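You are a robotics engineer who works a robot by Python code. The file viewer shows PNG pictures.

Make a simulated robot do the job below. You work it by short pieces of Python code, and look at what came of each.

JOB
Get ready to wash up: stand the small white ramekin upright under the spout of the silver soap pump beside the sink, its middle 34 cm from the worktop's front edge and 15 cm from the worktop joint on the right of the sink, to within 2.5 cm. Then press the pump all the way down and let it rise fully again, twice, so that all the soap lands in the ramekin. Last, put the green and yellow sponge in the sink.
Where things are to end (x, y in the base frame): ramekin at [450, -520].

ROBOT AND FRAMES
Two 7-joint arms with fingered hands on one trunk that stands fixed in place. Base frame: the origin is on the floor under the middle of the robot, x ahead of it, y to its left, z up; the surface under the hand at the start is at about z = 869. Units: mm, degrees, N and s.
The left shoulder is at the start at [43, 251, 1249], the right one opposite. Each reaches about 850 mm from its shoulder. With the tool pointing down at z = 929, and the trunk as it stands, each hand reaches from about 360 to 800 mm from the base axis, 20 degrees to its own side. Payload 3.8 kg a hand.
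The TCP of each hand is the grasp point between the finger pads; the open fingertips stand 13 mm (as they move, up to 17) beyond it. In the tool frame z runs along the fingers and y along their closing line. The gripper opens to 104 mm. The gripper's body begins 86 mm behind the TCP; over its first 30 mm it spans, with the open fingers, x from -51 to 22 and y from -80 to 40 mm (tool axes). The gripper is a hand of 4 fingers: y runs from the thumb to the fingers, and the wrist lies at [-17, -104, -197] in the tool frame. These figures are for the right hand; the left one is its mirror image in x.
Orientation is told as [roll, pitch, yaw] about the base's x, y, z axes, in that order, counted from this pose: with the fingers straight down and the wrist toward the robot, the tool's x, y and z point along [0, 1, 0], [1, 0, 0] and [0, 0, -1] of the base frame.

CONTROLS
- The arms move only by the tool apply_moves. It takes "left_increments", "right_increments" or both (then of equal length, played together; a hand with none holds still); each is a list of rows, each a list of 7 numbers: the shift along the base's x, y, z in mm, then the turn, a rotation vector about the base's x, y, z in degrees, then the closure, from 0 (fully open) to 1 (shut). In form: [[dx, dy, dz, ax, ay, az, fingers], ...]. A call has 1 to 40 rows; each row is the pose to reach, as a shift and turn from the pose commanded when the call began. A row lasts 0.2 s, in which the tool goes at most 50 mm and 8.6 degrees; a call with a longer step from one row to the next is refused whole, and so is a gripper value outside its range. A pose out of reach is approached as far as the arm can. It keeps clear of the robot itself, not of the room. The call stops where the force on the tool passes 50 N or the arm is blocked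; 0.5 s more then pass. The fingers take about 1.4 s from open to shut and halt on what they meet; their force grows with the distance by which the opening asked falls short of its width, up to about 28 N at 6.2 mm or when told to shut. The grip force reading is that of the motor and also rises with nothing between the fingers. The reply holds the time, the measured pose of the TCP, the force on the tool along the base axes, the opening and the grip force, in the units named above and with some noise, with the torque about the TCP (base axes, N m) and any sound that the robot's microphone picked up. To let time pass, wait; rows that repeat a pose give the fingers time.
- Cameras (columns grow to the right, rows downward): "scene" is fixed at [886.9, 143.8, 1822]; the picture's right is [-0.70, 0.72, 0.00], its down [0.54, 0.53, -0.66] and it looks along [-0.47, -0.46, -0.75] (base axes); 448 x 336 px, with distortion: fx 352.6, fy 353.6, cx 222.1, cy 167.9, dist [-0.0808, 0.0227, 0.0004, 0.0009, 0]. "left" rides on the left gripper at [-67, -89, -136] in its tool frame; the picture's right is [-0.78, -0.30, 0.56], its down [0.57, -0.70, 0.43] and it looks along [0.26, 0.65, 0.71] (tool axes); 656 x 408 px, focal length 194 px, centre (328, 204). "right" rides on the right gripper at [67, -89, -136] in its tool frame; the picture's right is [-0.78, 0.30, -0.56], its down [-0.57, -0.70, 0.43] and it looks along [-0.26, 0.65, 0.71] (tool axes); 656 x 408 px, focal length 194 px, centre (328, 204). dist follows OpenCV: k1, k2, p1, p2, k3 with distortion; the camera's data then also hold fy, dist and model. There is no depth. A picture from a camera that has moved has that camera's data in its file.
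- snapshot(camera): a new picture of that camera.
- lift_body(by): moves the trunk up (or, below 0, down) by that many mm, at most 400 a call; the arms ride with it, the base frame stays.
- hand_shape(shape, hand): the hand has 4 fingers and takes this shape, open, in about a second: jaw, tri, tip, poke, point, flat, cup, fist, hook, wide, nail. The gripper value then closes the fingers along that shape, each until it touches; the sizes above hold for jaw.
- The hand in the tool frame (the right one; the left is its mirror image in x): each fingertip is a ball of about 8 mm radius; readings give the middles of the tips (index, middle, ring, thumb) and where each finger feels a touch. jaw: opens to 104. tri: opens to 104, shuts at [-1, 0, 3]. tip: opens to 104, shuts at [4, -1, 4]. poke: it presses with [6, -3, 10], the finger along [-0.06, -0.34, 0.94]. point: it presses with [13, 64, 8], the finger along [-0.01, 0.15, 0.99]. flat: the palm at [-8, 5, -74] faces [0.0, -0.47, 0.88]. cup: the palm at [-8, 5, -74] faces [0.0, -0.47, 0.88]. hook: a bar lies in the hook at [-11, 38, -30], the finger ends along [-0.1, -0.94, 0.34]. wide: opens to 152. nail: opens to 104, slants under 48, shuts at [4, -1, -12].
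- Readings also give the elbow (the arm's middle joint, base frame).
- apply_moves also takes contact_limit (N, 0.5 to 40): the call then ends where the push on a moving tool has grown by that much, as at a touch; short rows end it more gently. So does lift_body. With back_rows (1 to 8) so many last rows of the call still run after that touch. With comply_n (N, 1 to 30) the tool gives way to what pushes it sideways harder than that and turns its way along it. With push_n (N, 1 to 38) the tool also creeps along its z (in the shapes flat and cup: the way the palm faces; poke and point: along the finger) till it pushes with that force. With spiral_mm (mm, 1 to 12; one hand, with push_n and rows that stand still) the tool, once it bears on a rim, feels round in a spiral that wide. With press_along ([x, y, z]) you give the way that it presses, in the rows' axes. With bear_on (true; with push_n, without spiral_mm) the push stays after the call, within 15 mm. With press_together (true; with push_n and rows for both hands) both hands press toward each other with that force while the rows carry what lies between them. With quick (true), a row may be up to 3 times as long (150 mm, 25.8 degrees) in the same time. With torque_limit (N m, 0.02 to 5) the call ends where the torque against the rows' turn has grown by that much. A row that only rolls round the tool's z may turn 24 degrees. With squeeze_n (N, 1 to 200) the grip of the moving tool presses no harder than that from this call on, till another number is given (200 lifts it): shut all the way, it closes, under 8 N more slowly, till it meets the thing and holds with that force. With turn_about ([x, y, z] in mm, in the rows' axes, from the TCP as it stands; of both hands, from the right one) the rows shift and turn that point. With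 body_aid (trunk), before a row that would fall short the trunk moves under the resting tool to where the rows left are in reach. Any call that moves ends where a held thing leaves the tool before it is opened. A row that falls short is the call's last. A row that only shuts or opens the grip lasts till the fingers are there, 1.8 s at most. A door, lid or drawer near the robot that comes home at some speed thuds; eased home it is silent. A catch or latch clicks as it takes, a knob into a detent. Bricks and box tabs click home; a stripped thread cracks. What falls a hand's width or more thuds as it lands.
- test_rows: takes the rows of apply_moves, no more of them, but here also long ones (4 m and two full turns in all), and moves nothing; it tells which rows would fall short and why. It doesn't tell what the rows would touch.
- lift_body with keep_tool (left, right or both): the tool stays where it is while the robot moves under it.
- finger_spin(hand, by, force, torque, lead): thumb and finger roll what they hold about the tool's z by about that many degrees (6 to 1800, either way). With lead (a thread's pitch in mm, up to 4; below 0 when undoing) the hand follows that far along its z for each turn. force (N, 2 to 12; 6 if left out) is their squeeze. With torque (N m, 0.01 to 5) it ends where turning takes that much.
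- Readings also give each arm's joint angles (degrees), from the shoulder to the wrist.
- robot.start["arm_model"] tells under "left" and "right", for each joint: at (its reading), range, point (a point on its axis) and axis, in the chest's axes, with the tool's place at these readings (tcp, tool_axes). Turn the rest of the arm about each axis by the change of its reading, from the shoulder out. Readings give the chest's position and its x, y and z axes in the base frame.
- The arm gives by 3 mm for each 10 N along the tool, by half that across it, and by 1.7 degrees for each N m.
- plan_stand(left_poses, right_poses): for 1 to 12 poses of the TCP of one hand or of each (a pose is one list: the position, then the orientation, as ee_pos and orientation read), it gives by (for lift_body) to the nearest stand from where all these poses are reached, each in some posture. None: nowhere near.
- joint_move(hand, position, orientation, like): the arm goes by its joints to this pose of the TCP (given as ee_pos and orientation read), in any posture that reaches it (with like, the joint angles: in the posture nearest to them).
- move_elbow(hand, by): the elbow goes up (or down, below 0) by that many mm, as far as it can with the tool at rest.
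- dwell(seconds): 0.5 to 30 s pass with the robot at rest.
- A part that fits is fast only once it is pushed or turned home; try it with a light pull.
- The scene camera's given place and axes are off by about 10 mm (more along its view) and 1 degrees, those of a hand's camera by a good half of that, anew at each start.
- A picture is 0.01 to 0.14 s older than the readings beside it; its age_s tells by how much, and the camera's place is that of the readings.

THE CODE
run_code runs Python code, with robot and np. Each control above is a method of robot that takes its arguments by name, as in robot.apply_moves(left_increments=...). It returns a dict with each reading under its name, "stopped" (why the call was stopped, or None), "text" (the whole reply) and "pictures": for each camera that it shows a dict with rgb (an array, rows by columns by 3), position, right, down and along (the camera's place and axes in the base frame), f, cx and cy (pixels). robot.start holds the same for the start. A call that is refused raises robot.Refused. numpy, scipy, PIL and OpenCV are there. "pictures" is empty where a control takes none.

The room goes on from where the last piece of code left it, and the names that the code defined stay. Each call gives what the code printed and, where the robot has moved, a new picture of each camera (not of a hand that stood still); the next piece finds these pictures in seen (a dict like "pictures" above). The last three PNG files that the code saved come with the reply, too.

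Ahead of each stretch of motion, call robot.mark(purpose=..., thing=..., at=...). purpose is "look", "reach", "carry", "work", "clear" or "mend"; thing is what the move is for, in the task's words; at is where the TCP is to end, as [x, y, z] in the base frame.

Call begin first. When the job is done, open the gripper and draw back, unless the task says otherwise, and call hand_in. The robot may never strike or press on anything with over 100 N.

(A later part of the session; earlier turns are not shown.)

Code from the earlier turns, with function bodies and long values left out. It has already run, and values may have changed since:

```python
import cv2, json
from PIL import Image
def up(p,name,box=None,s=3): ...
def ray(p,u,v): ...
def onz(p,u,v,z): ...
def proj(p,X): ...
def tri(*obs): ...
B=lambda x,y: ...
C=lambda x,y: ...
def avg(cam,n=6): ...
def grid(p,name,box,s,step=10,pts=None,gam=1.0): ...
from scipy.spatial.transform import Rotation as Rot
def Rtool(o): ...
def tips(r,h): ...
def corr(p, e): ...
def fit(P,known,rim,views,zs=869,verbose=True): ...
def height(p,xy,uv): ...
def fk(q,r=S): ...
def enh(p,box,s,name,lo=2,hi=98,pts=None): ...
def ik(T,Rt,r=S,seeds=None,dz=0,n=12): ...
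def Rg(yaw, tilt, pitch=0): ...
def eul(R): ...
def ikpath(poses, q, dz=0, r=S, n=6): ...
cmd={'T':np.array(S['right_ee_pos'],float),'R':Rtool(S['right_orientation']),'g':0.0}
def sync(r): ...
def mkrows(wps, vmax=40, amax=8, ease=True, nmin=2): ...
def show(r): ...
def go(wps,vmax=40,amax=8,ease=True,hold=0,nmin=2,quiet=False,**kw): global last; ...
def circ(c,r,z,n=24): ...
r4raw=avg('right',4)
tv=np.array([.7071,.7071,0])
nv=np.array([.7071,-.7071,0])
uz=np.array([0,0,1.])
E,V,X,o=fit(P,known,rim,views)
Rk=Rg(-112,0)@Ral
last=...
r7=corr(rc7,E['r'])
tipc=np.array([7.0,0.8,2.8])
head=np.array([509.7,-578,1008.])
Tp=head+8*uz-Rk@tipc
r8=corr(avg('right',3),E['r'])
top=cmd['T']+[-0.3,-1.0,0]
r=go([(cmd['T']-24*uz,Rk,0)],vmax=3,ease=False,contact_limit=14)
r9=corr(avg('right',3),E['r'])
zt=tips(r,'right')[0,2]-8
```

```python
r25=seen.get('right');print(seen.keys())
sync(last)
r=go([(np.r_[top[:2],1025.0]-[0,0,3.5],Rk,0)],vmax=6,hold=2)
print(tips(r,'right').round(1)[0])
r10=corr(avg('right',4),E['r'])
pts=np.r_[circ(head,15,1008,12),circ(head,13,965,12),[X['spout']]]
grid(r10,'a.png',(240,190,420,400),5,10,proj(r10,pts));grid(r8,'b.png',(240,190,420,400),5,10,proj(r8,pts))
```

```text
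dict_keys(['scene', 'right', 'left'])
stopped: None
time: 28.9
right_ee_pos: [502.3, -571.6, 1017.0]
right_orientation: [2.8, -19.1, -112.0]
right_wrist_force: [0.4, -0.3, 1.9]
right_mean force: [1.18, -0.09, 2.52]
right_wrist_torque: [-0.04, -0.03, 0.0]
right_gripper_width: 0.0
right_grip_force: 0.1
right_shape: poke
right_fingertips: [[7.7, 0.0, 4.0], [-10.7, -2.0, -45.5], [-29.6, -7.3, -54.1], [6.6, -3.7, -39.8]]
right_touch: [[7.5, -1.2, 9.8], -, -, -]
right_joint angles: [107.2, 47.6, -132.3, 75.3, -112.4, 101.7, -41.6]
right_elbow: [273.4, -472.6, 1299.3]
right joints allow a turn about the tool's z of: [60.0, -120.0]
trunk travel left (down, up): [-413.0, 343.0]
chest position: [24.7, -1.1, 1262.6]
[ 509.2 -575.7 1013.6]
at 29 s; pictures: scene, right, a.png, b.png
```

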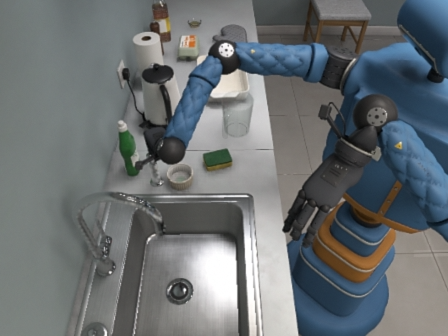

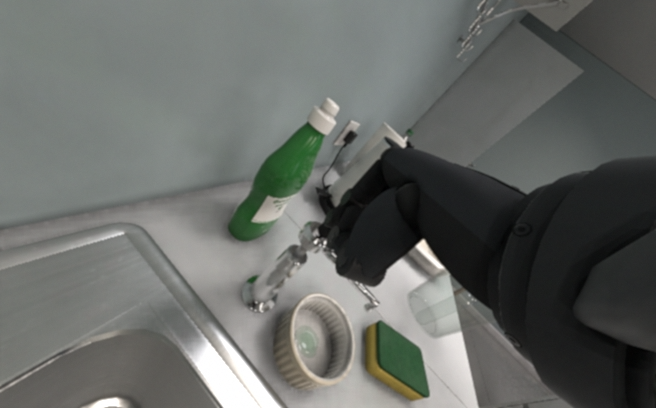

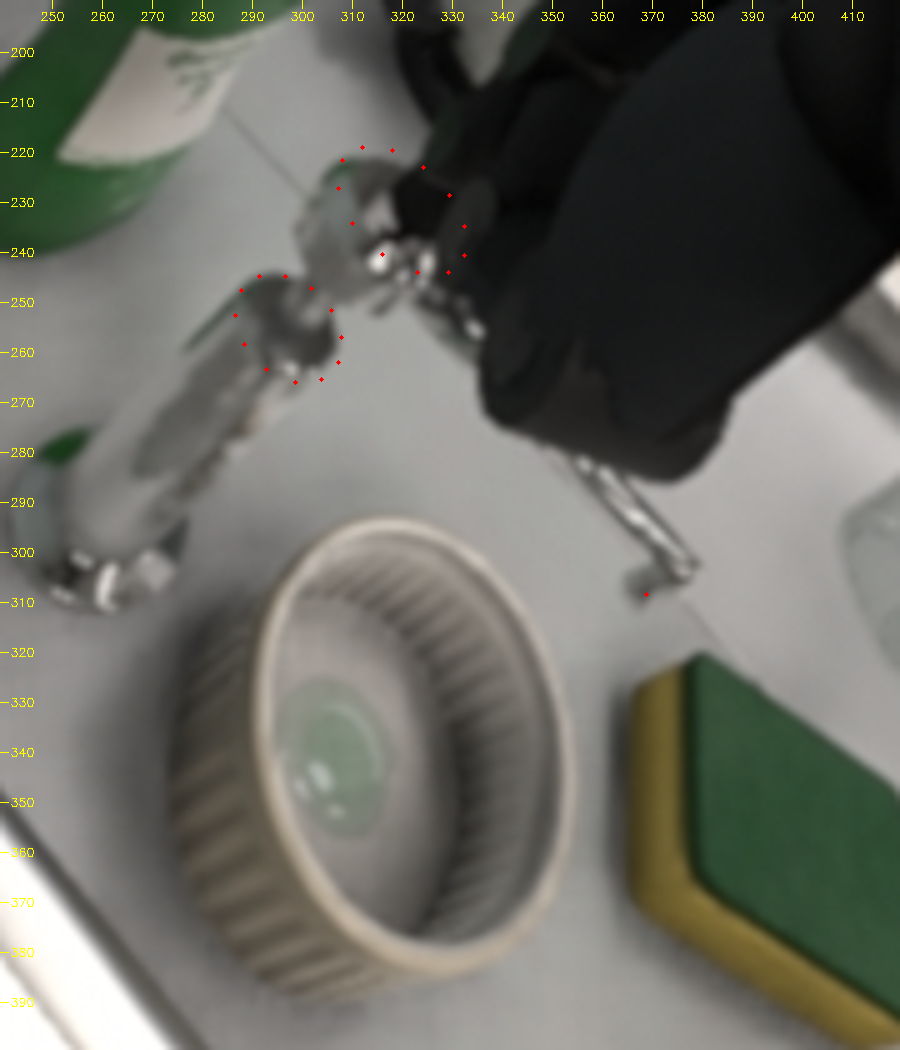

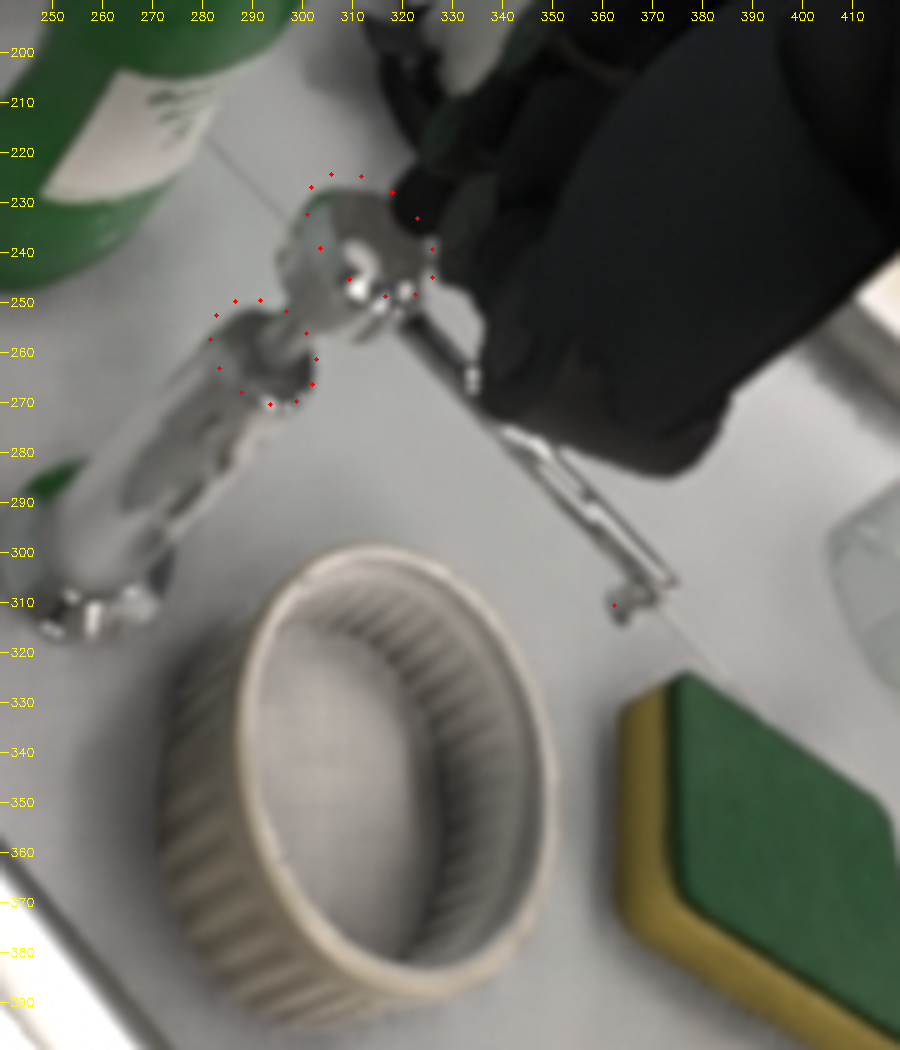

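```python
sync(last)
r=go([(np.array([503.2,-573.0,1026.5]),Rk,0)],vmax=6,hold=2)
print(tips(r,'right').round(1)[0])
r11=corr(avg('right',4),E['r'])
grid(r11,'a.png',(240,190,420,400),5,10,proj(r11,pts))
# puddle areas on the ramekin floor
def rect(p,z=874,c=(450,-520),h=50,s=6):
    g=np.arange(-h,h,1/s);xx,yy=np.meshgrid(c[0]+g,c[1]-g)
    uv=proj(p,np.c_[xx.ravel(),yy.ravel(),np.full(xx.size,z)]).astype(np.float32)
    return cv2.remap(np.asarray(p['rgb']),uv[:,0].reshape(xx.shape),uv[:,1].reshape(xx.shape),cv2.INTER_CUBIC)
Image.fromarray(np.hstack([rect(corr(r25,E['r'])),rect(r11)])).save('b.png')
```

```text
stopped: None
time: 30.9
right_ee_pos: [502.9, -574.2, 1026.4]
right_orientation: [3.4, -19.9, -112.6]
right_wrist_force: [-1.1, 0.6, -0.2]
right_mean force: [-0.1, -0.1, -0.04]
right_wrist_torque: [-0.03, -0.02, -0.01]
right_gripper_width: 0.0
right_grip_force: 0.1
right_shape: poke
right_fingertips: [[7.7, 0.0, 4.0], [-10.7, -2.0, -45.5], [-29.6, -7.3, -54.1], [7.2, -3.0, -39.8]]
right_joint angles: [108.2, 47.7, -132.4, 75.9, -112.7, 103.1, -41.2]
right_elbow: [272.1, -474.3, 1303.6]
right joints allow a turn about the tool's z of: [60.0, -120.0]
trunk travel left (down, up): [-413.0, 343.0]
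chest position: [24.8, -1.3, 1262.5]
[ 509.8 -578.4 1023.1]
at 31 s; pictures: scene, right, a.png, b.png
```

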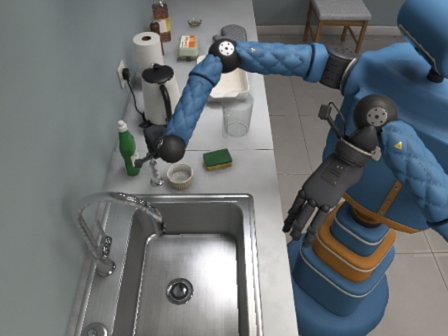

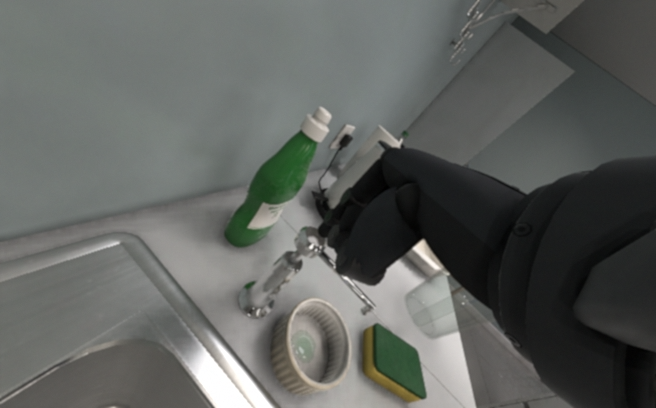

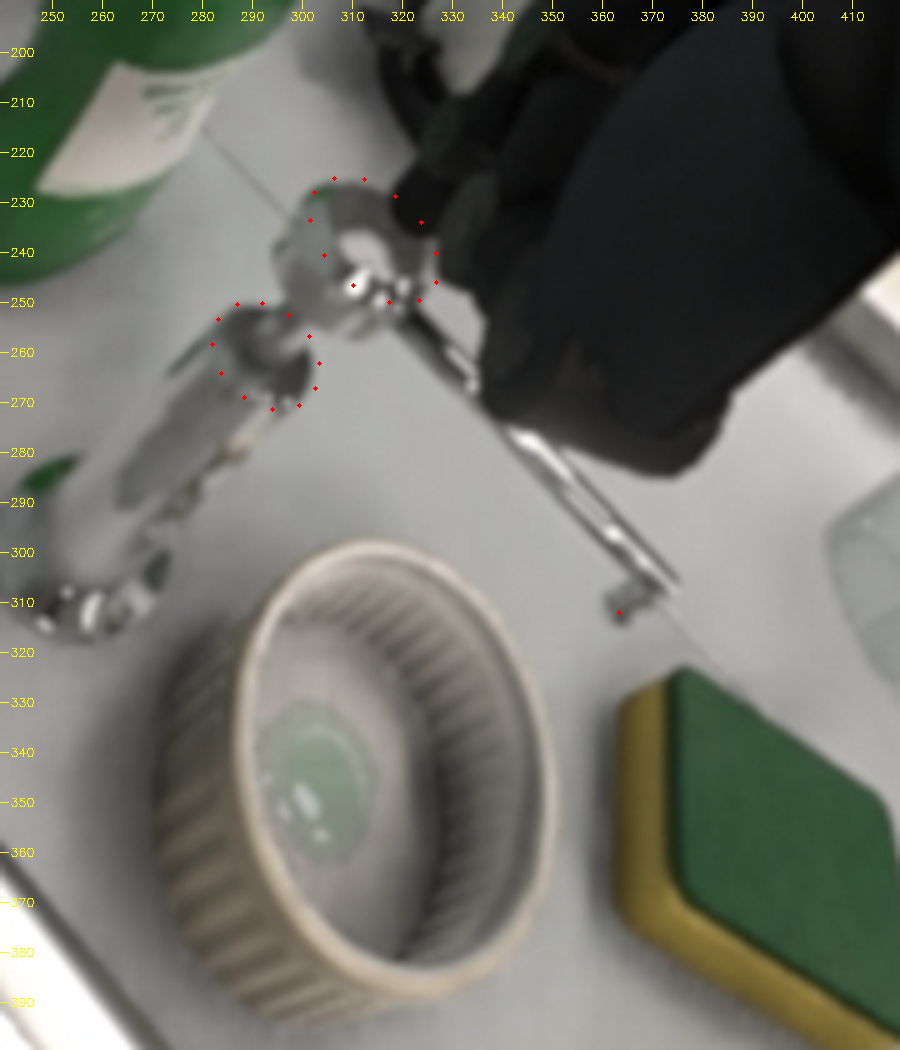

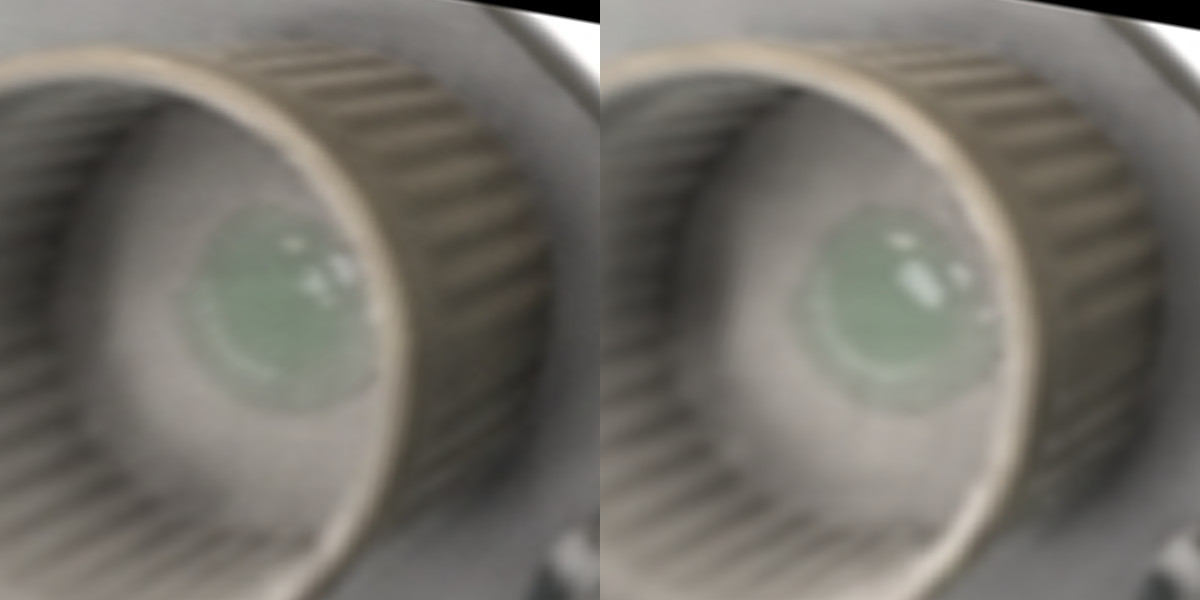

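```python
sync(last);cmd['R']=Rk
robot.mark(purpose='work',thing='silver soap pump',at=[503,-573.5,1001])
r=go([(np.array([502.6,-573.8,989.5]),Rk,0)],vmax=4,ease=False,hold=3,contact_limit=36)
print(tips(r,'right').round(1)[0])
r12=corr(avg('right',4),E['r']);zt=tips(r,'right')[0,2]-8
grid(r12,'a.png',(240,190,420,400),5,10,proj(r12,np.r_[circ(head,15,zt,12),circ(head,13,965,12),[X['spout']-[0,0,1008-zt]]]))
Image.fromarray(np.hstack([rect(r11),rect(r12)])).save('b.png')
```

```text
stopped: None
time: 33.6
right_ee_pos: [502.2, -571.8, 1005.5]
right_orientation: [4.6, -20.7, -113.4]
right_wrist_force: [-2.8, 1.0, 29.3]
right_mean force: [-2.2, 1.65, 29.14]
right_wrist_torque: [-0.28, 0.0, 0.0]
right_gripper_width: 0.0
right_grip_force: 0.1
right_shape: poke
right_fingertips: [[6.8, 0.9, 2.8], [-10.7, -2.0, -45.5], [-29.6, -7.3, -54.1], [6.8, -4.8, -39.8]]
right_touch: [[3.8, 5.1, 11.1], -, -, -]
right_joint angles: [104.4, 46.3, -132.1, 73.6, -113.5, 101.1, -39.0]
right_elbow: [278.9, -466.6, 1289.9]
right joints allow a turn about the tool's z of: [50.0, -120.0]
trunk travel left (down, up): [-413.0, 343.0]
chest position: [22.3, 2.1, 1263.2]
[ 508.  -576.1 1003.7]
at 34 s; pictures: scene, right, a.png, b.png
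```

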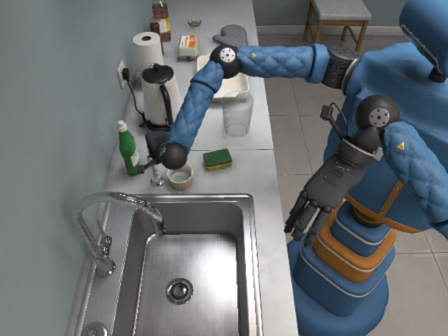

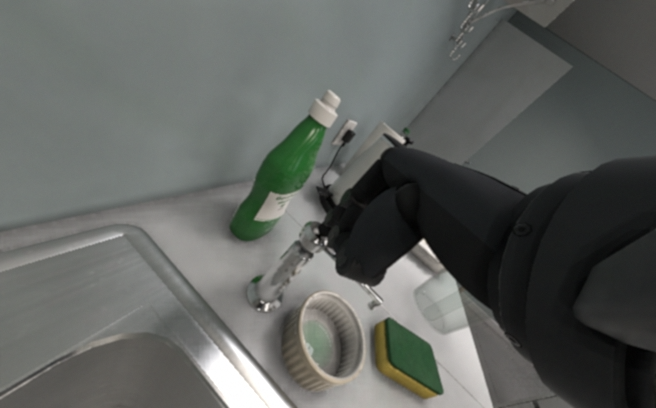

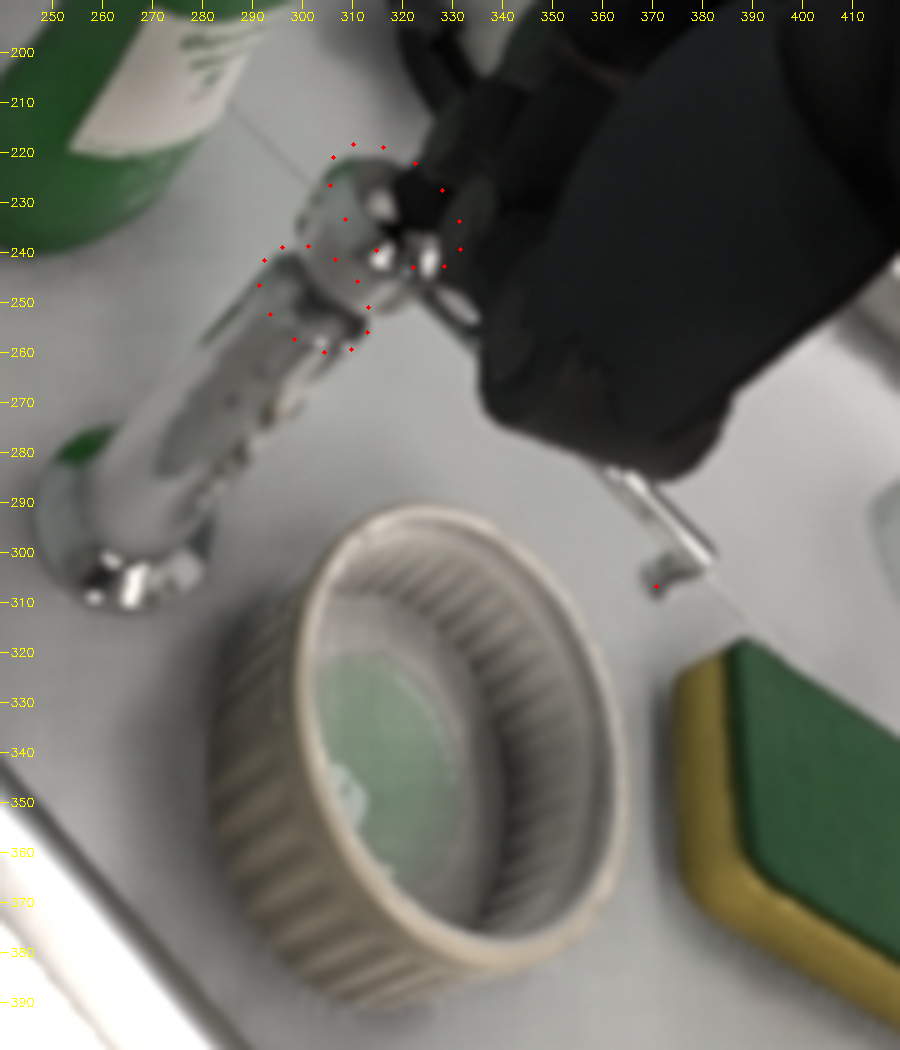

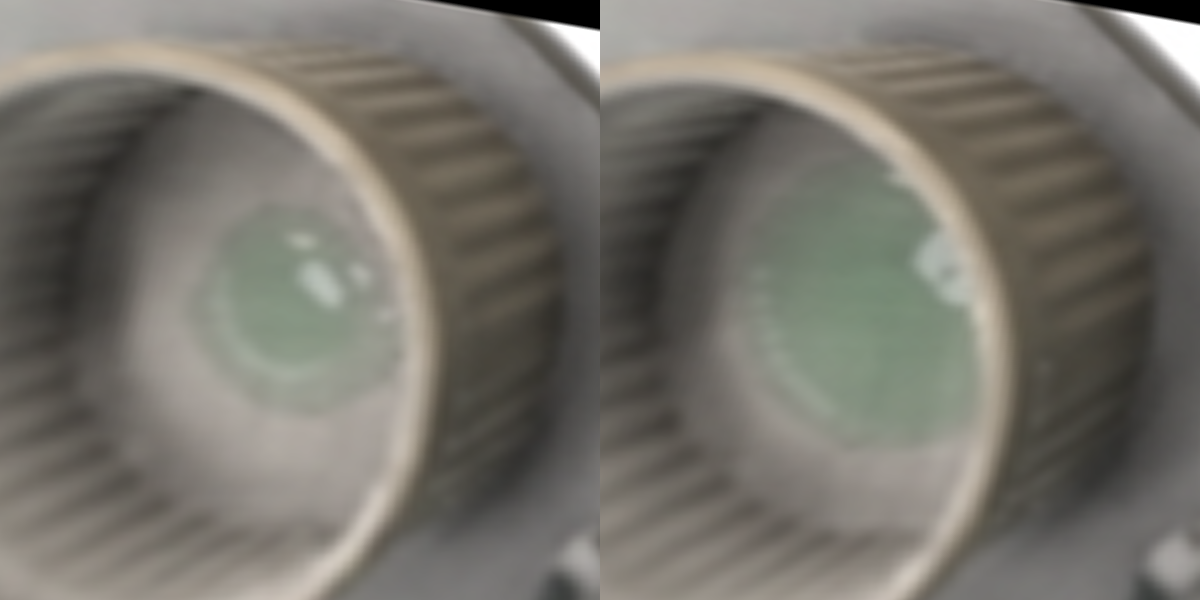

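```python
r2=V['r2'];r4=corr(r4raw,E['r'])
hb=tri((r2,240,211),(r4,226,175),(V['s'],224.7,136));print(hb)
hp=np.array([(222,-523,z) for z in range(920,1020,15)])
grid(r2,'a.png',(190,90,310,230),7,10,proj(r2,hp));grid(r4,'b.png',(170,30,310,200),6,10,proj(r4,hp));enh(r7,(340,230,460,330),8,'c.png',20,98,proj(r7,hp))
```

```text
(array([ 208.1, -541.4,  900. ]), [1.2, 3.6, 2.7])
at 34 s; pictures: a.png, b.png, c.png
```

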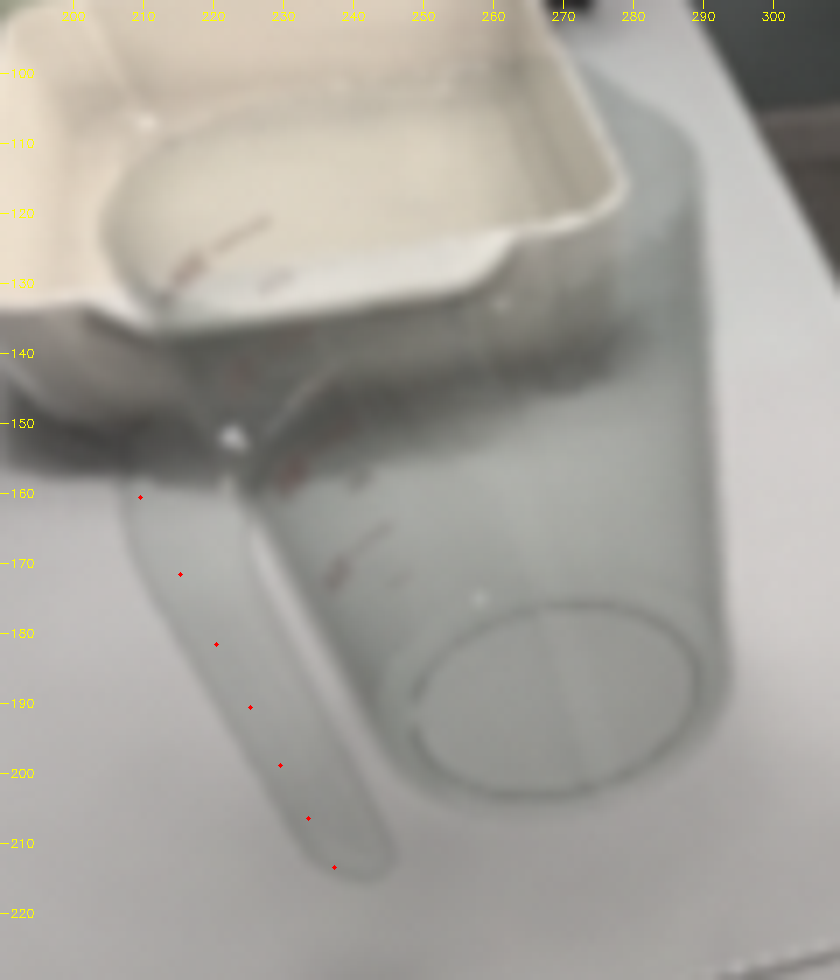

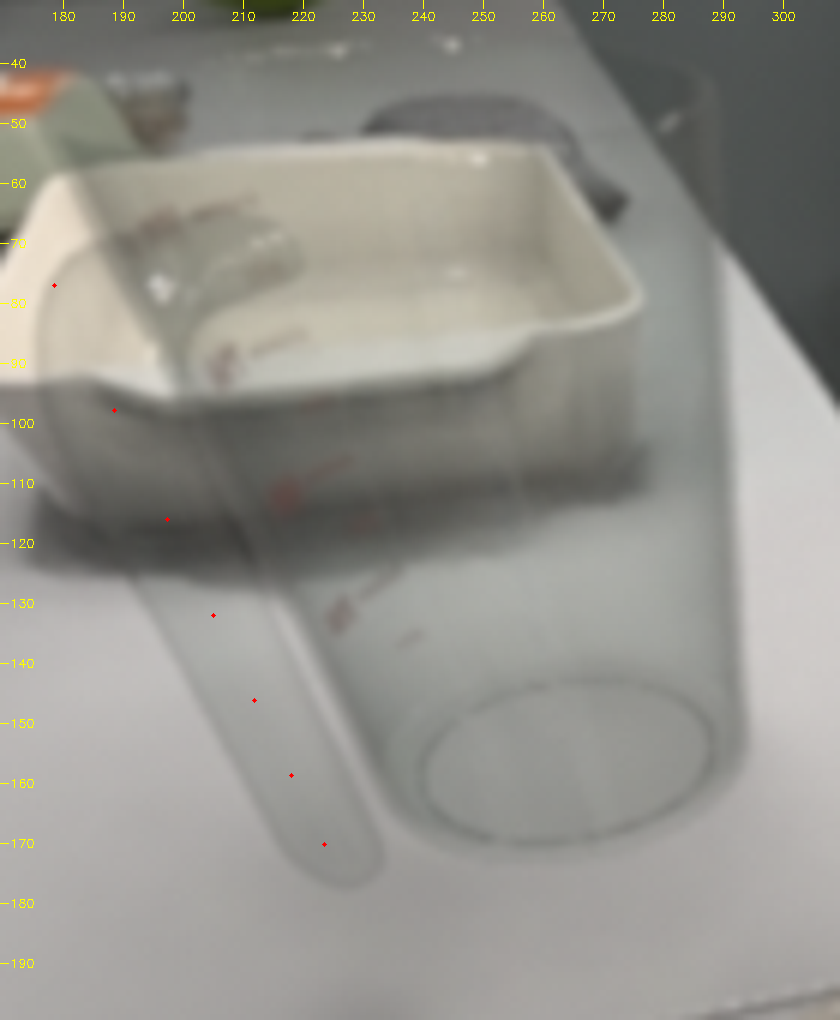

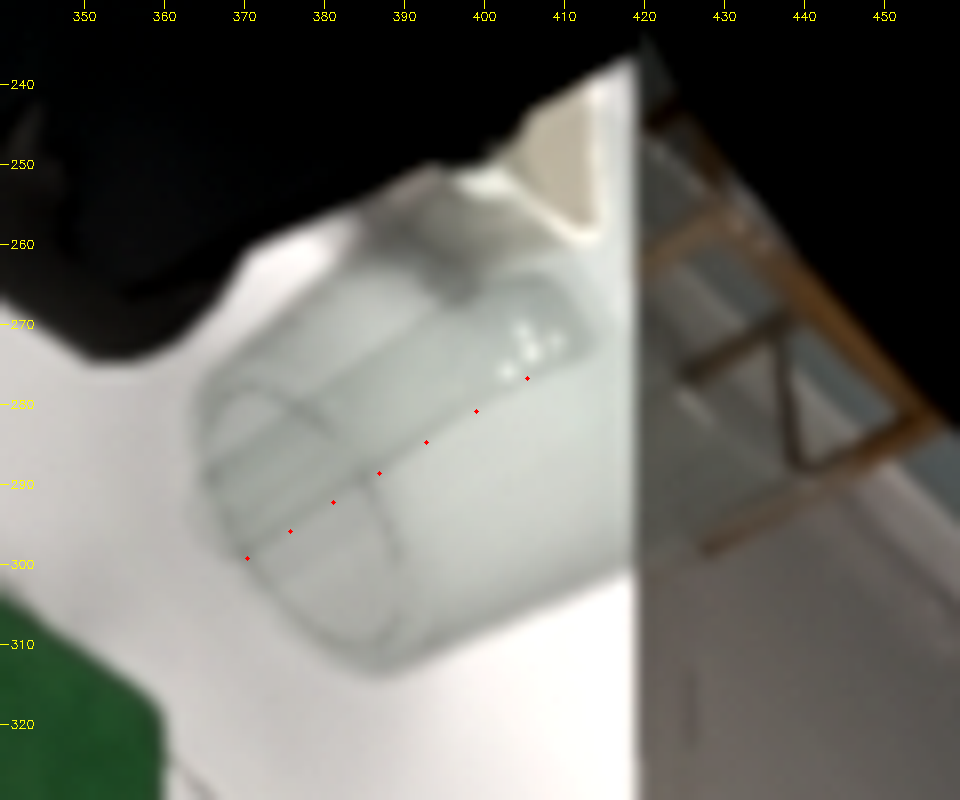

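```python
spc=np.mean([X['sp%d'%i] for i in range(1,5)],0)
d=(X['sp1']-X['sp2'])+(X['sp4']-X['sp3']);ang=np.degrees(np.arctan2(d[1],d[0]));print(spc,ang)
yaw=ang-90;Rs=Rg(yaw,-10);xs=np.array([np.cos(np.radians(ang)),np.sin(np.radians(ang)),0])
gs=np.r_[spc[:2],888.0]+9*xs
above=gs+np.array([30,0,112.])
print(gs,above,cmd['T'])
T0=cmd['T'].copy()
w_up=[(T0+[0,0,44],Rk,0)]
wps=[(T0+[-14,13,58],Rk,0),(np.array([410,-515,1040.]),Rg(-116,-5)@Rot.from_euler('x',-8,degrees=True).as_matrix(),0),(above,Rs,0)]
rows,ps=mkrows(w_up+wps+[(gs,Rs,0)],vmax=35);print(robot.test_rows(right_increments=rows)['text']);print(eul(wps[1][1]),eul(Rs))
```

```text
[ 299.4568216  -487.67571627  898.7093399 ] -27.966238451167115
[ 307.40583828 -491.89627711  888.        ] [ 337.40583828 -491.89627711 1000.        ] [ 502.6 -573.8  989.5]
every row is in reach
right fingertips at the last pose, as now bent (base frame): [[311.0, -495.0, 883.0], [305.0, -487.0, 935.0], [291.0, -476.0, 946.0], [320.0, -494.0, 926.0]]
[  -5.04888511   -7.96935935 -115.29822248] [ -10.            0.         -117.96623845]
at 34 s; pictures: scene
```

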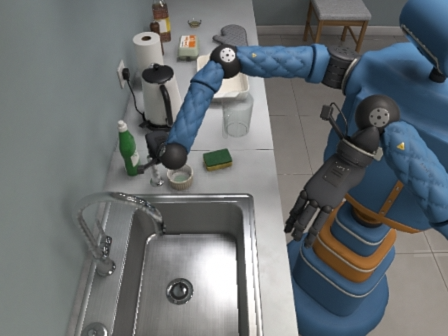

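```python
robot.mark(purpose='clear',thing='silver soap pump',at=(T0+[0,0,44]).tolist())
r=go(w_up,vmax=9,quiet=True);print(r['stopped'],r['right_ee_pos'],r['right_wrist_force'])
if not r['stopped']:
    p13=corr(robot.snapshot(camera='right')['pictures']['right'],E['r']);grid(p13,'a.png',(240,190,420,400),4,10,proj(p13,pts))
    sync(r)
    robot.mark(purpose='reach',thing='green and yellow sponge',at=gs.tolist())
    r=go(wps,vmax=35)
    if not r['stopped']:
        r=robot.hand_shape(shape='jaw',hand='right');last=r;show(r)
```

```text
None [500.7, -573.2, 1033.6] [-0.2, 0.0, -0.7]
stopped: None
time: 37.1
right_ee_pos: [338.4, -493.8, 998.7]
right_orientation: [-9.6, 0.1, -118.1]
right_wrist_force: [0.0, -0.7, 0.3]
right_wrist_torque: [-0.01, -0.02, -0.03]
right_gripper_width: 0.0
right_grip_force: 0.1
right_shape: poke
right_fingertips: [[7.7, -0.8, 3.5], [-10.7, -2.0, -45.5], [-29.6, -7.3, -54.1], [6.8, -4.8, -39.8]]
right_joint angles: [115.2, 73.4, -127.8, 112.0, -98.8, 109.4, -28.5]
right_elbow: [155.1, -554.9, 1289.8]
right joints allow a turn about the tool's z of: [220.0, -120.0]
trunk travel left (down, up): [-413.0, 343.0]
chest position: [26.0, -1.2, 1263.0]
stopped: None
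time: 38.0
right_ee_pos: [338.5, -494.1, 998.8]
right_orientation: [-9.7, 0.0, -118.1]
right_wrist_force: [-0.3, 0.6, 0.4]
right_wrist_torque: [-0.03, 0.0, 0.02]
right_gripper_width: 94.3
right_grip_force: 0.0
right_shape: jaw
right_fingertips: [[11.8, 56.6, 3.1], [-10.9, 52.9, 3.9], [-33.8, 51.2, 1.8], [0.2, -58.3, 2.3]]
right_joint angles: [115.2, 73.3, -127.8, 111.8, -98.8, 109.4, -28.7]
right_elbow: [155.1, -554.9, 1289.8]
trunk travel left (down, up): [-413.0, 343.0]
chest position: [26.0, -1.3, 1263.0]
at 38 s; pictures: scene, right, left, a.png
```

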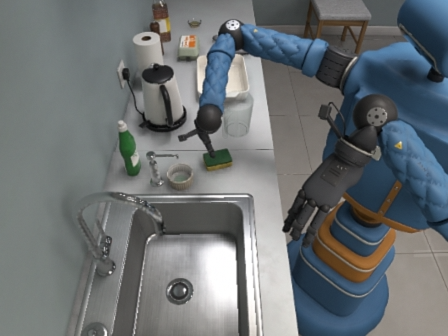

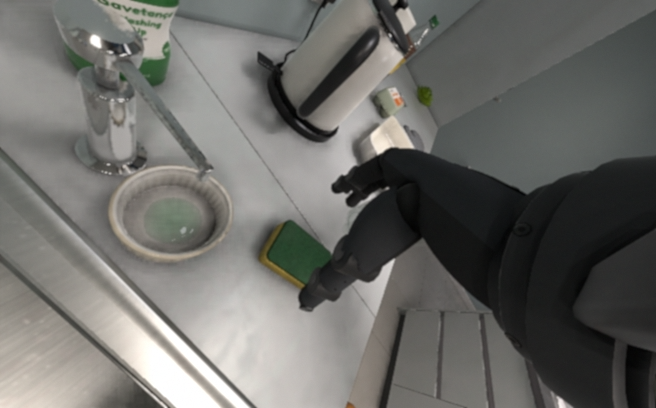

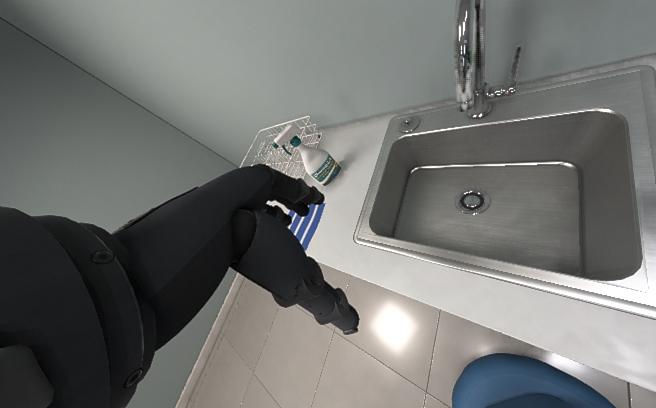

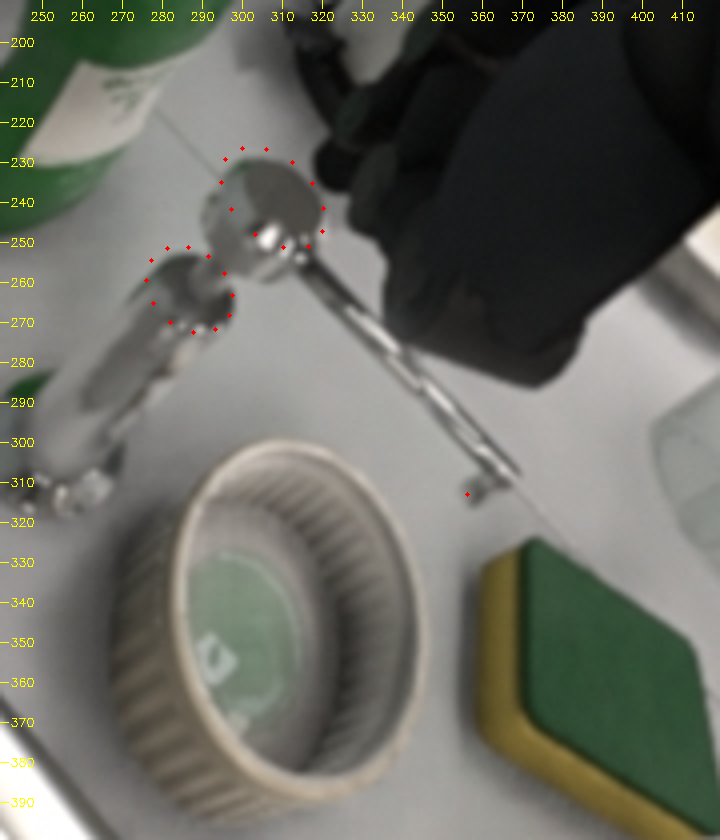

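```python
r14=corr(avg('right',3),E['r'])
grid(r14,'a.png',(60,20,380,320),4,20,proj(r14,np.r_[[X['sp%d'%i] for i in range(1,5)],circ((450,-520),41.8,914),[X['spout']],circ(head,15,1008,12)]))
sync(last)
O=np.array([450,-520,0.])
tn=lambda t,n,z:O+t*tv+n*nv+z*uz
Rd=Rg(-72,-10)
w_g=[(gs+[6,-1,52],Rs,.17),(gs,Rs,.17)]
w_c=[(gs+[0,4,42],Rs,1),(tn(70,-130,945),Rg(-95,-10),1),(tn(195,-70,900),Rd,1),(tn(210,-58,820),Rd,1),(tn(210,-58,742),Rd,1)]
rows,ps=mkrows(w_g+w_c+[(tn(210,-58,712),Rd,1)],vmax=40);print(len(rows),robot.test_rows(right_increments=rows)['text'])
obs={'spout':np.linspace([449.5,-518.2,997],[510,-578,1000],10),'tap':np.linspace([685,-293,1070],[700,-310,1170],10),'jugh':np.linspace([211,-534,905],[211,-534,1015],12)}
for T,R,g in ps:
    cam=T+R@[67,-80,-140];wr=T+R@[-17,-104,-197];ring=np.array([T+R@a for a in [[-35,52,0],[-38,60,-30],[-40,55,-60],[-40,30,-90]]])
    f2=lambda a,k:np.linalg.norm(np.atleast_2d(a)[:,None]-obs[k],axis=2).min().round()
    print(T.round(),'cam-spout',f2(cam,'spout'),'cam-tap',f2(cam,'tap'),'wrist-tap',f2(wr,'tap'),'ring-jug',f2(ring,'jugh'),'wrist tn',((wr-O)@np.c_[tv,nv,uz]).round())
```

```text
18 every row is in reach
right fingertips at the last pose, as now bent (base frame): [[585.0, -379.0, 708.0], [563.0, -385.0, 711.0], [541.0, -389.0, 717.0], [538.0, -272.0, 711.0]]
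[ 328. -494.  980.] cam-spout 122.0 cam-tap 297.0 wrist-tap 324.0 ring-jug 60.0 wrist tn [  37. -119. 1177.]
[ 314. -493.  945.] cam-spout 93.0 cam-tap 306.0 wrist-tap 333.0 ring-jug 47.0 wrist tn [  28. -129. 1142.]
[ 309. -492.  900.] cam-spout 66.0 cam-tap 314.0 wrist-tap 334.0 ring-jug 41.0 wrist tn [  24. -133. 1097.]
[ 307. -491.  904.] cam-spout 69.0 cam-tap 313.0 wrist-tap 335.0 ring-jug 40.0 wrist tn [  24. -135. 1101.]
[ 309. -484.  933.] cam-spout 94.0 cam-tap 305.0 wrist-tap 336.0 ring-jug 44.0 wrist tn [  30. -143. 1130.]
[ 326. -460.  939.] cam-spout 124.0 cam-tap 275.0 wrist-tap 321.0 ring-jug 71.0 wrist tn [  57. -158. 1136.]
[ 356. -424.  943.] cam-spout 166.0 cam-tap 235.0 wrist-tap 295.0 ring-jug 115.0 wrist tn [  99. -172. 1140.]
[ 390. -391.  945.] cam-spout 211.0 cam-tap 197.0 wrist-tap 271.0 ring-jug 164.0 wrist tn [ 142. -182. 1142.]
[ 421. -371.  944.] cam-spout 244.0 cam-tap 170.0 wrist-tap 252.0 ring-jug 204.0 wrist tn [ 173. -183. 1141.]
[ 460. -355.  937.] cam-spout 274.0 cam-tap 142.0 wrist-tap 226.0 ring-jug 250.0 wrist tn [ 206. -175. 1134.]
[ 500. -342.  924.] cam-spout 303.0 cam-tap 119.0 wrist-tap 199.0 ring-jug 296.0 wrist tn [ 236. -165. 1121.]
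[ 531. -334.  908.] cam-spout 323.0 cam-tap 113.0 wrist-tap 180.0 ring-jug 332.0 wrist tn [ 255. -156. 1105.]
[ 546. -332.  885.] cam-spout 331.0 cam-tap 118.0 wrist-tap 168.0 ring-jug 349.0 wrist tn [ 264. -150. 1081.]
[ 556. -331.  844.] cam-spout 337.0 cam-tap 138.0 wrist-tap 162.0 ring-jug 360.0 wrist tn [ 271. -144. 1041.]
[ 557. -330.  805.] cam-spout 344.0 cam-tap 168.0 wrist-tap 172.0 ring-jug 366.0 wrist tn [ 273. -143. 1002.]
[ 557. -330.  767.] cam-spout 353.0 cam-tap 200.0 wrist-tap 190.0 ring-jug 372.0 wrist tn [ 273. -143.  964.]
[ 557. -330.  729.] cam-spout 366.0 cam-tap 234.0 wrist-tap 214.0 ring-jug 381.0 wrist tn [ 273. -143.  926.]
[ 557. -330.  712.] cam-spout 373.0 cam-tap 250.0 wrist-tap 226.0 ring-jug 385.0 wrist tn [ 273. -143.  909.]
at 38 s; pictures: scene, a.png
```

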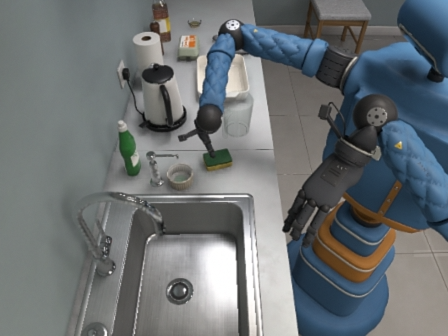

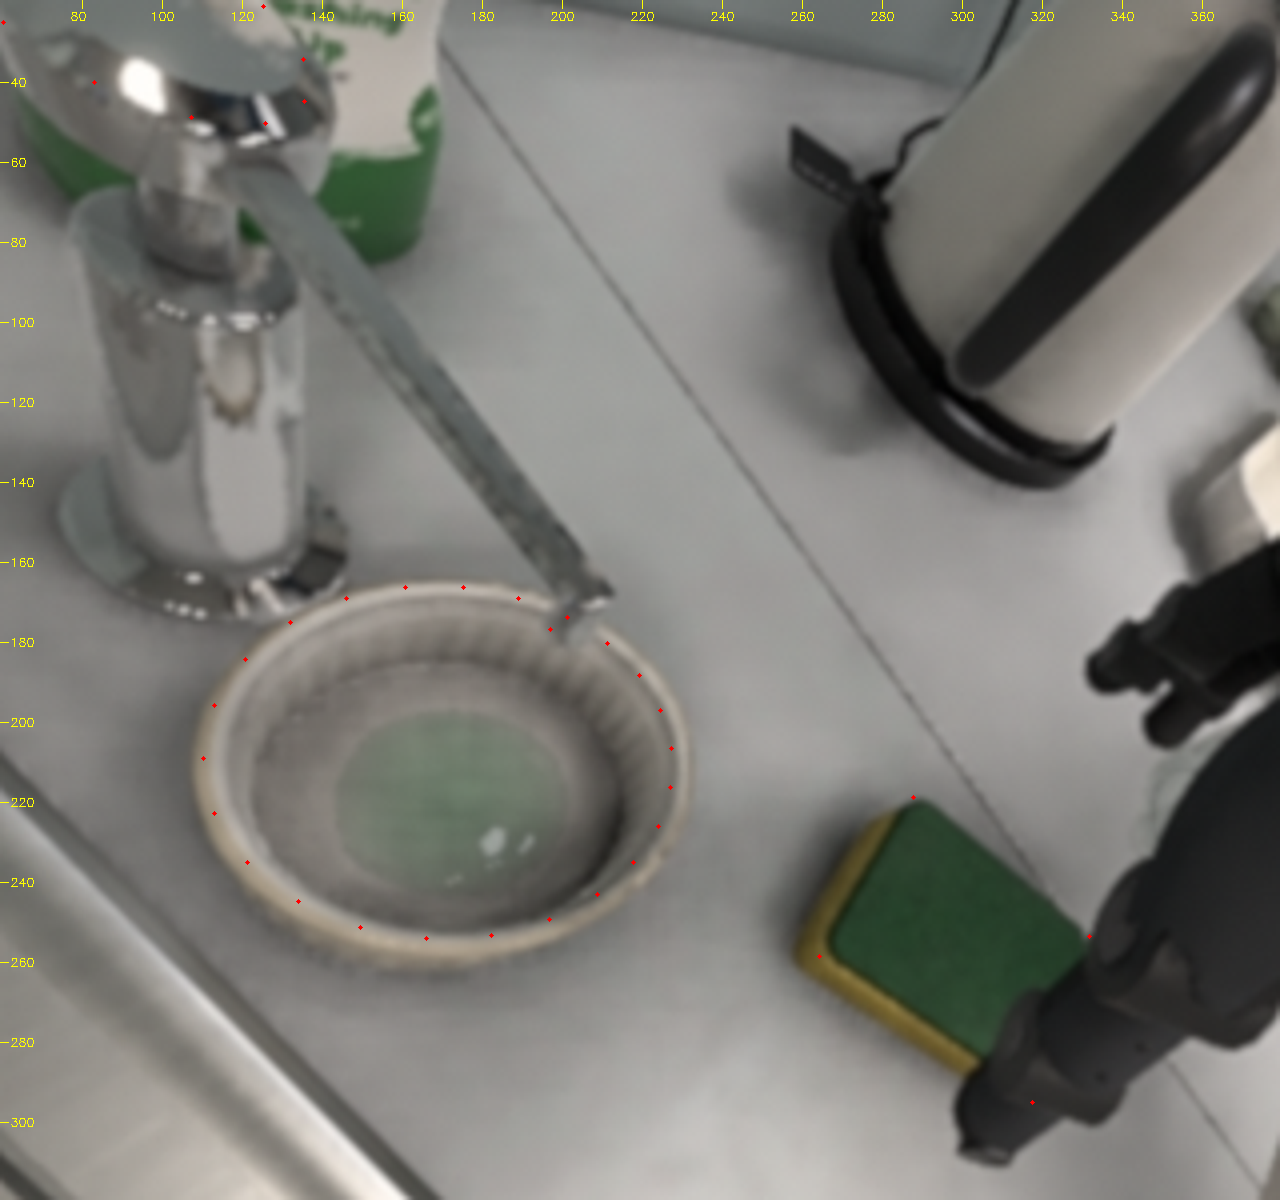

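```python
cmd['g']=0
r=go(w_g,vmax=24)
if not r['stopped']:
    sync(r);e=gs-cmd['T'];print(e)
    e=e if np.abs(e).max()>1.5 else np.zeros(3)
    r=robot.apply_moves(right_increments=[[*e,0,0,0,.22],[*e,0,0,0,1],[*e,0,0,0,1]],squeeze_n=8);last=r;show(r);sync(r);cmd['g']=1
```

```text
stopped: None
time: 39.8
right_ee_pos: [306.9, -491.2, 888.6]
right_orientation: [-10.0, 0.0, -118.0]
right_wrist_force: [0.1, -0.3, 0.3]
right_wrist_torque: [-0.03, 0.01, -0.03]
right_gripper_width: 86.1
right_grip_force: 0.0
right_shape: jaw
right_fingertips: [[10.8, 48.7, 3.6], [-11.4, 51.1, 4.1], [-33.6, 50.2, -0.2], [-0.2, -52.0, 3.1]]
right_joint angles: [100.5, 71.6, -131.4, 111.3, -105.9, 95.0, -21.9]
right_elbow: [166.1, -551.3, 1257.2]
right joints allow a turn about the tool's z of: [220.0, -120.0]
trunk travel left (down, up): [-413.0, 343.0]
chest position: [26.6, -1.6, 1257.7]
[ 0.50583828 -0.69627711 -0.6       ]
stopped: None
time: 41.5
right_ee_pos: [306.9, -491.2, 888.9]
right_orientation: [-10.0, 0.0, -118.0]
right_wrist_force: [0.4, -0.2, 0.0]
right_mean force: [-0.04, -0.08, 0.04]
right_wrist_torque: [0.01, -0.03, -0.01]
right_gripper_width: 53.4
right_grip_force: 0.0
right_shape: jaw
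right_fingertips: [[8.4, 29.5, 4.2], [-11.0, 31.5, 4.4], [-31.6, 28.8, -0.5], [-0.4, -39.2, 3.0]]
right_joint angles: [100.5, 71.7, -131.4, 111.3, -105.9, 95.1, -22.0]
right_elbow: [166.1, -551.3, 1257.2]
right joints allow a turn about the tool's z of: [220.0, -120.0]
trunk travel left (down, up): [-413.0, 343.0]
chest position: [26.6, -1.6, 1257.7]
at 42 s; pictures: scene, right
```

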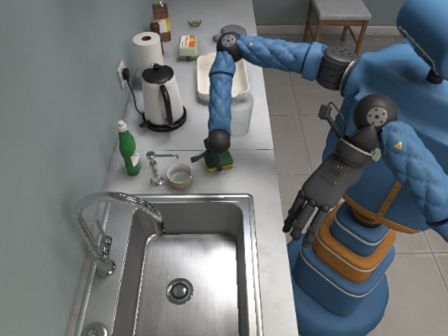

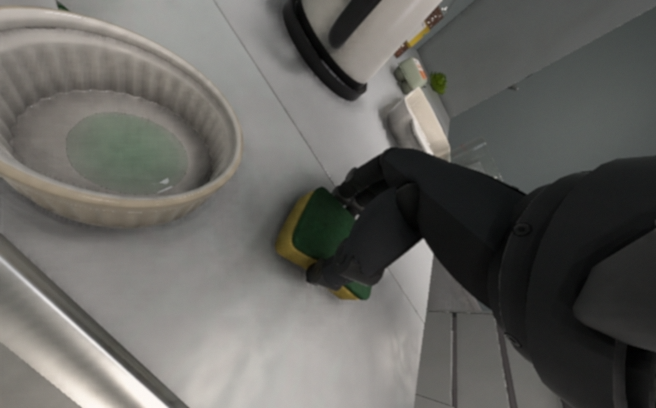

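```python
r15=corr(avg('right',3),E['r'])
grid(r15,'a.png',(260,150,420,320),7,10,proj(r15,np.r_[[X['sp%d'%i] for i in range(1,5)],tips(last,'right')]),gam=.6)
r=robot.dwell(seconds=0.5);last=r;show(r)
```

```text
stopped: None
time: 44.1
right_ee_pos: [307.4, -491.4, 889.0]
right_orientation: [-10.1, 0.1, -118.0]
right_wrist_force: [0.3, -0.7, 1.5]
right_mean force: [-0.51, -0.67, 1.65]
right_wrist_torque: [0.05, 0.0, -0.02]
right_gripper_width: 18.2
right_grip_force: 8.0
right_shape: jaw
right_fingertips: [[6.6, 5.0, 3.5], [-10.9, 2.5, 5.0], [-30.4, 2.6, 0.5], [0.8, -41.8, 3.4]]
right_joint angles: [100.5, 71.7, -131.4, 111.2, -105.9, 95.0, -22.1]
right_elbow: [166.1, -551.3, 1257.2]
trunk travel left (down, up): [-413.0, 343.0]
chest position: [26.5, -1.5, 1257.7]
at 44 s; pictures: scene, right, a.png
```

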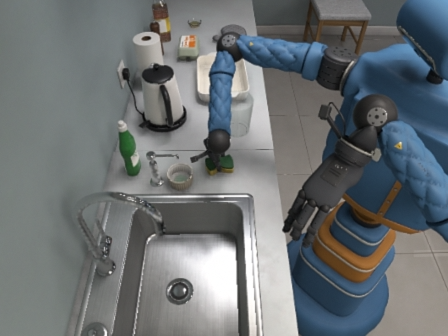

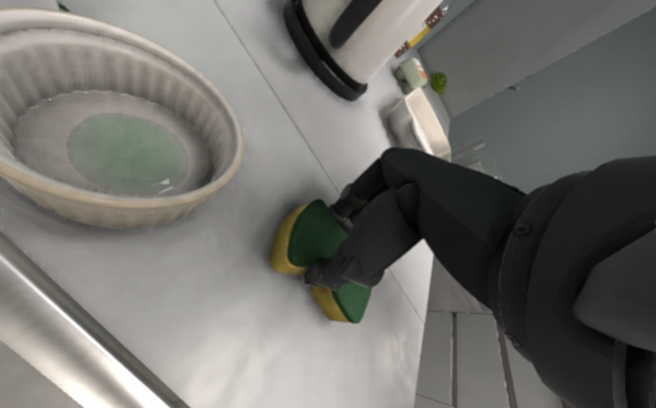

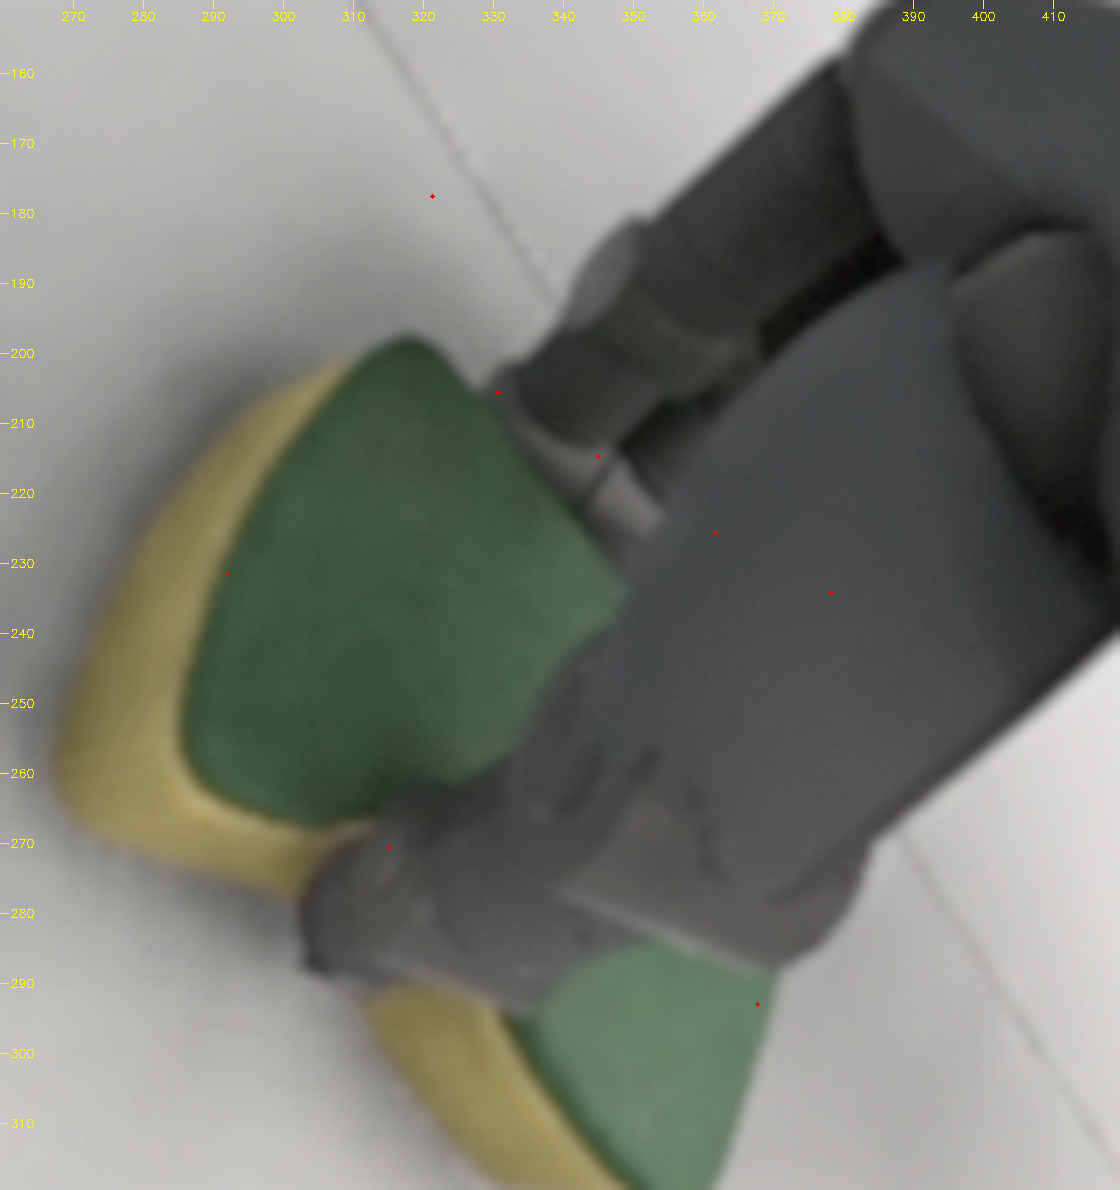

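```python
sync(last);cmd['g']=1
dst=tn(210,-52,720)
robot.mark(purpose='carry',thing='green and yellow sponge',at=dst.round().tolist())
w_c=[(cmd['T']+[0,4,44],Rs,1),(tn(70,-130,948),Rg(-95,-10),1),(tn(195,-66,900),Rd,1),(tn(210,-52,820),Rd,1),(tn(210,-52,745),Rd,1)]
r=go(w_c,vmax=36,amax=7)
```

```text
stopped: None
time: 48.6
right_ee_pos: [558.7, -333.0, 746.4]
right_orientation: [-10.0, -0.1, -72.1]
right_wrist_force: [-0.2, 0.2, 0.6]
right_wrist_torque: [0.02, 0.03, 0.01]
right_gripper_width: 11.4
right_grip_force: 8.3
right_shape: jaw
right_fingertips: [[6.7, 1.6, 4.4], [-11.7, 2.3, 5.1], [-30.4, 2.6, 0.5], [0.2, -38.1, 3.1]]
right_joint angles: [72.7, 17.4, -122.0, 47.6, -114.3, 72.0, -61.1]
right_elbow: [331.1, -323.6, 1135.3]
right joints allow a turn about the tool's z of: [10.0, -80.0]
trunk travel left (down, up): [-413.0, 343.0]
chest position: [25.7, -1.2, 1262.1]
at 49 s; pictures: scene, right
```

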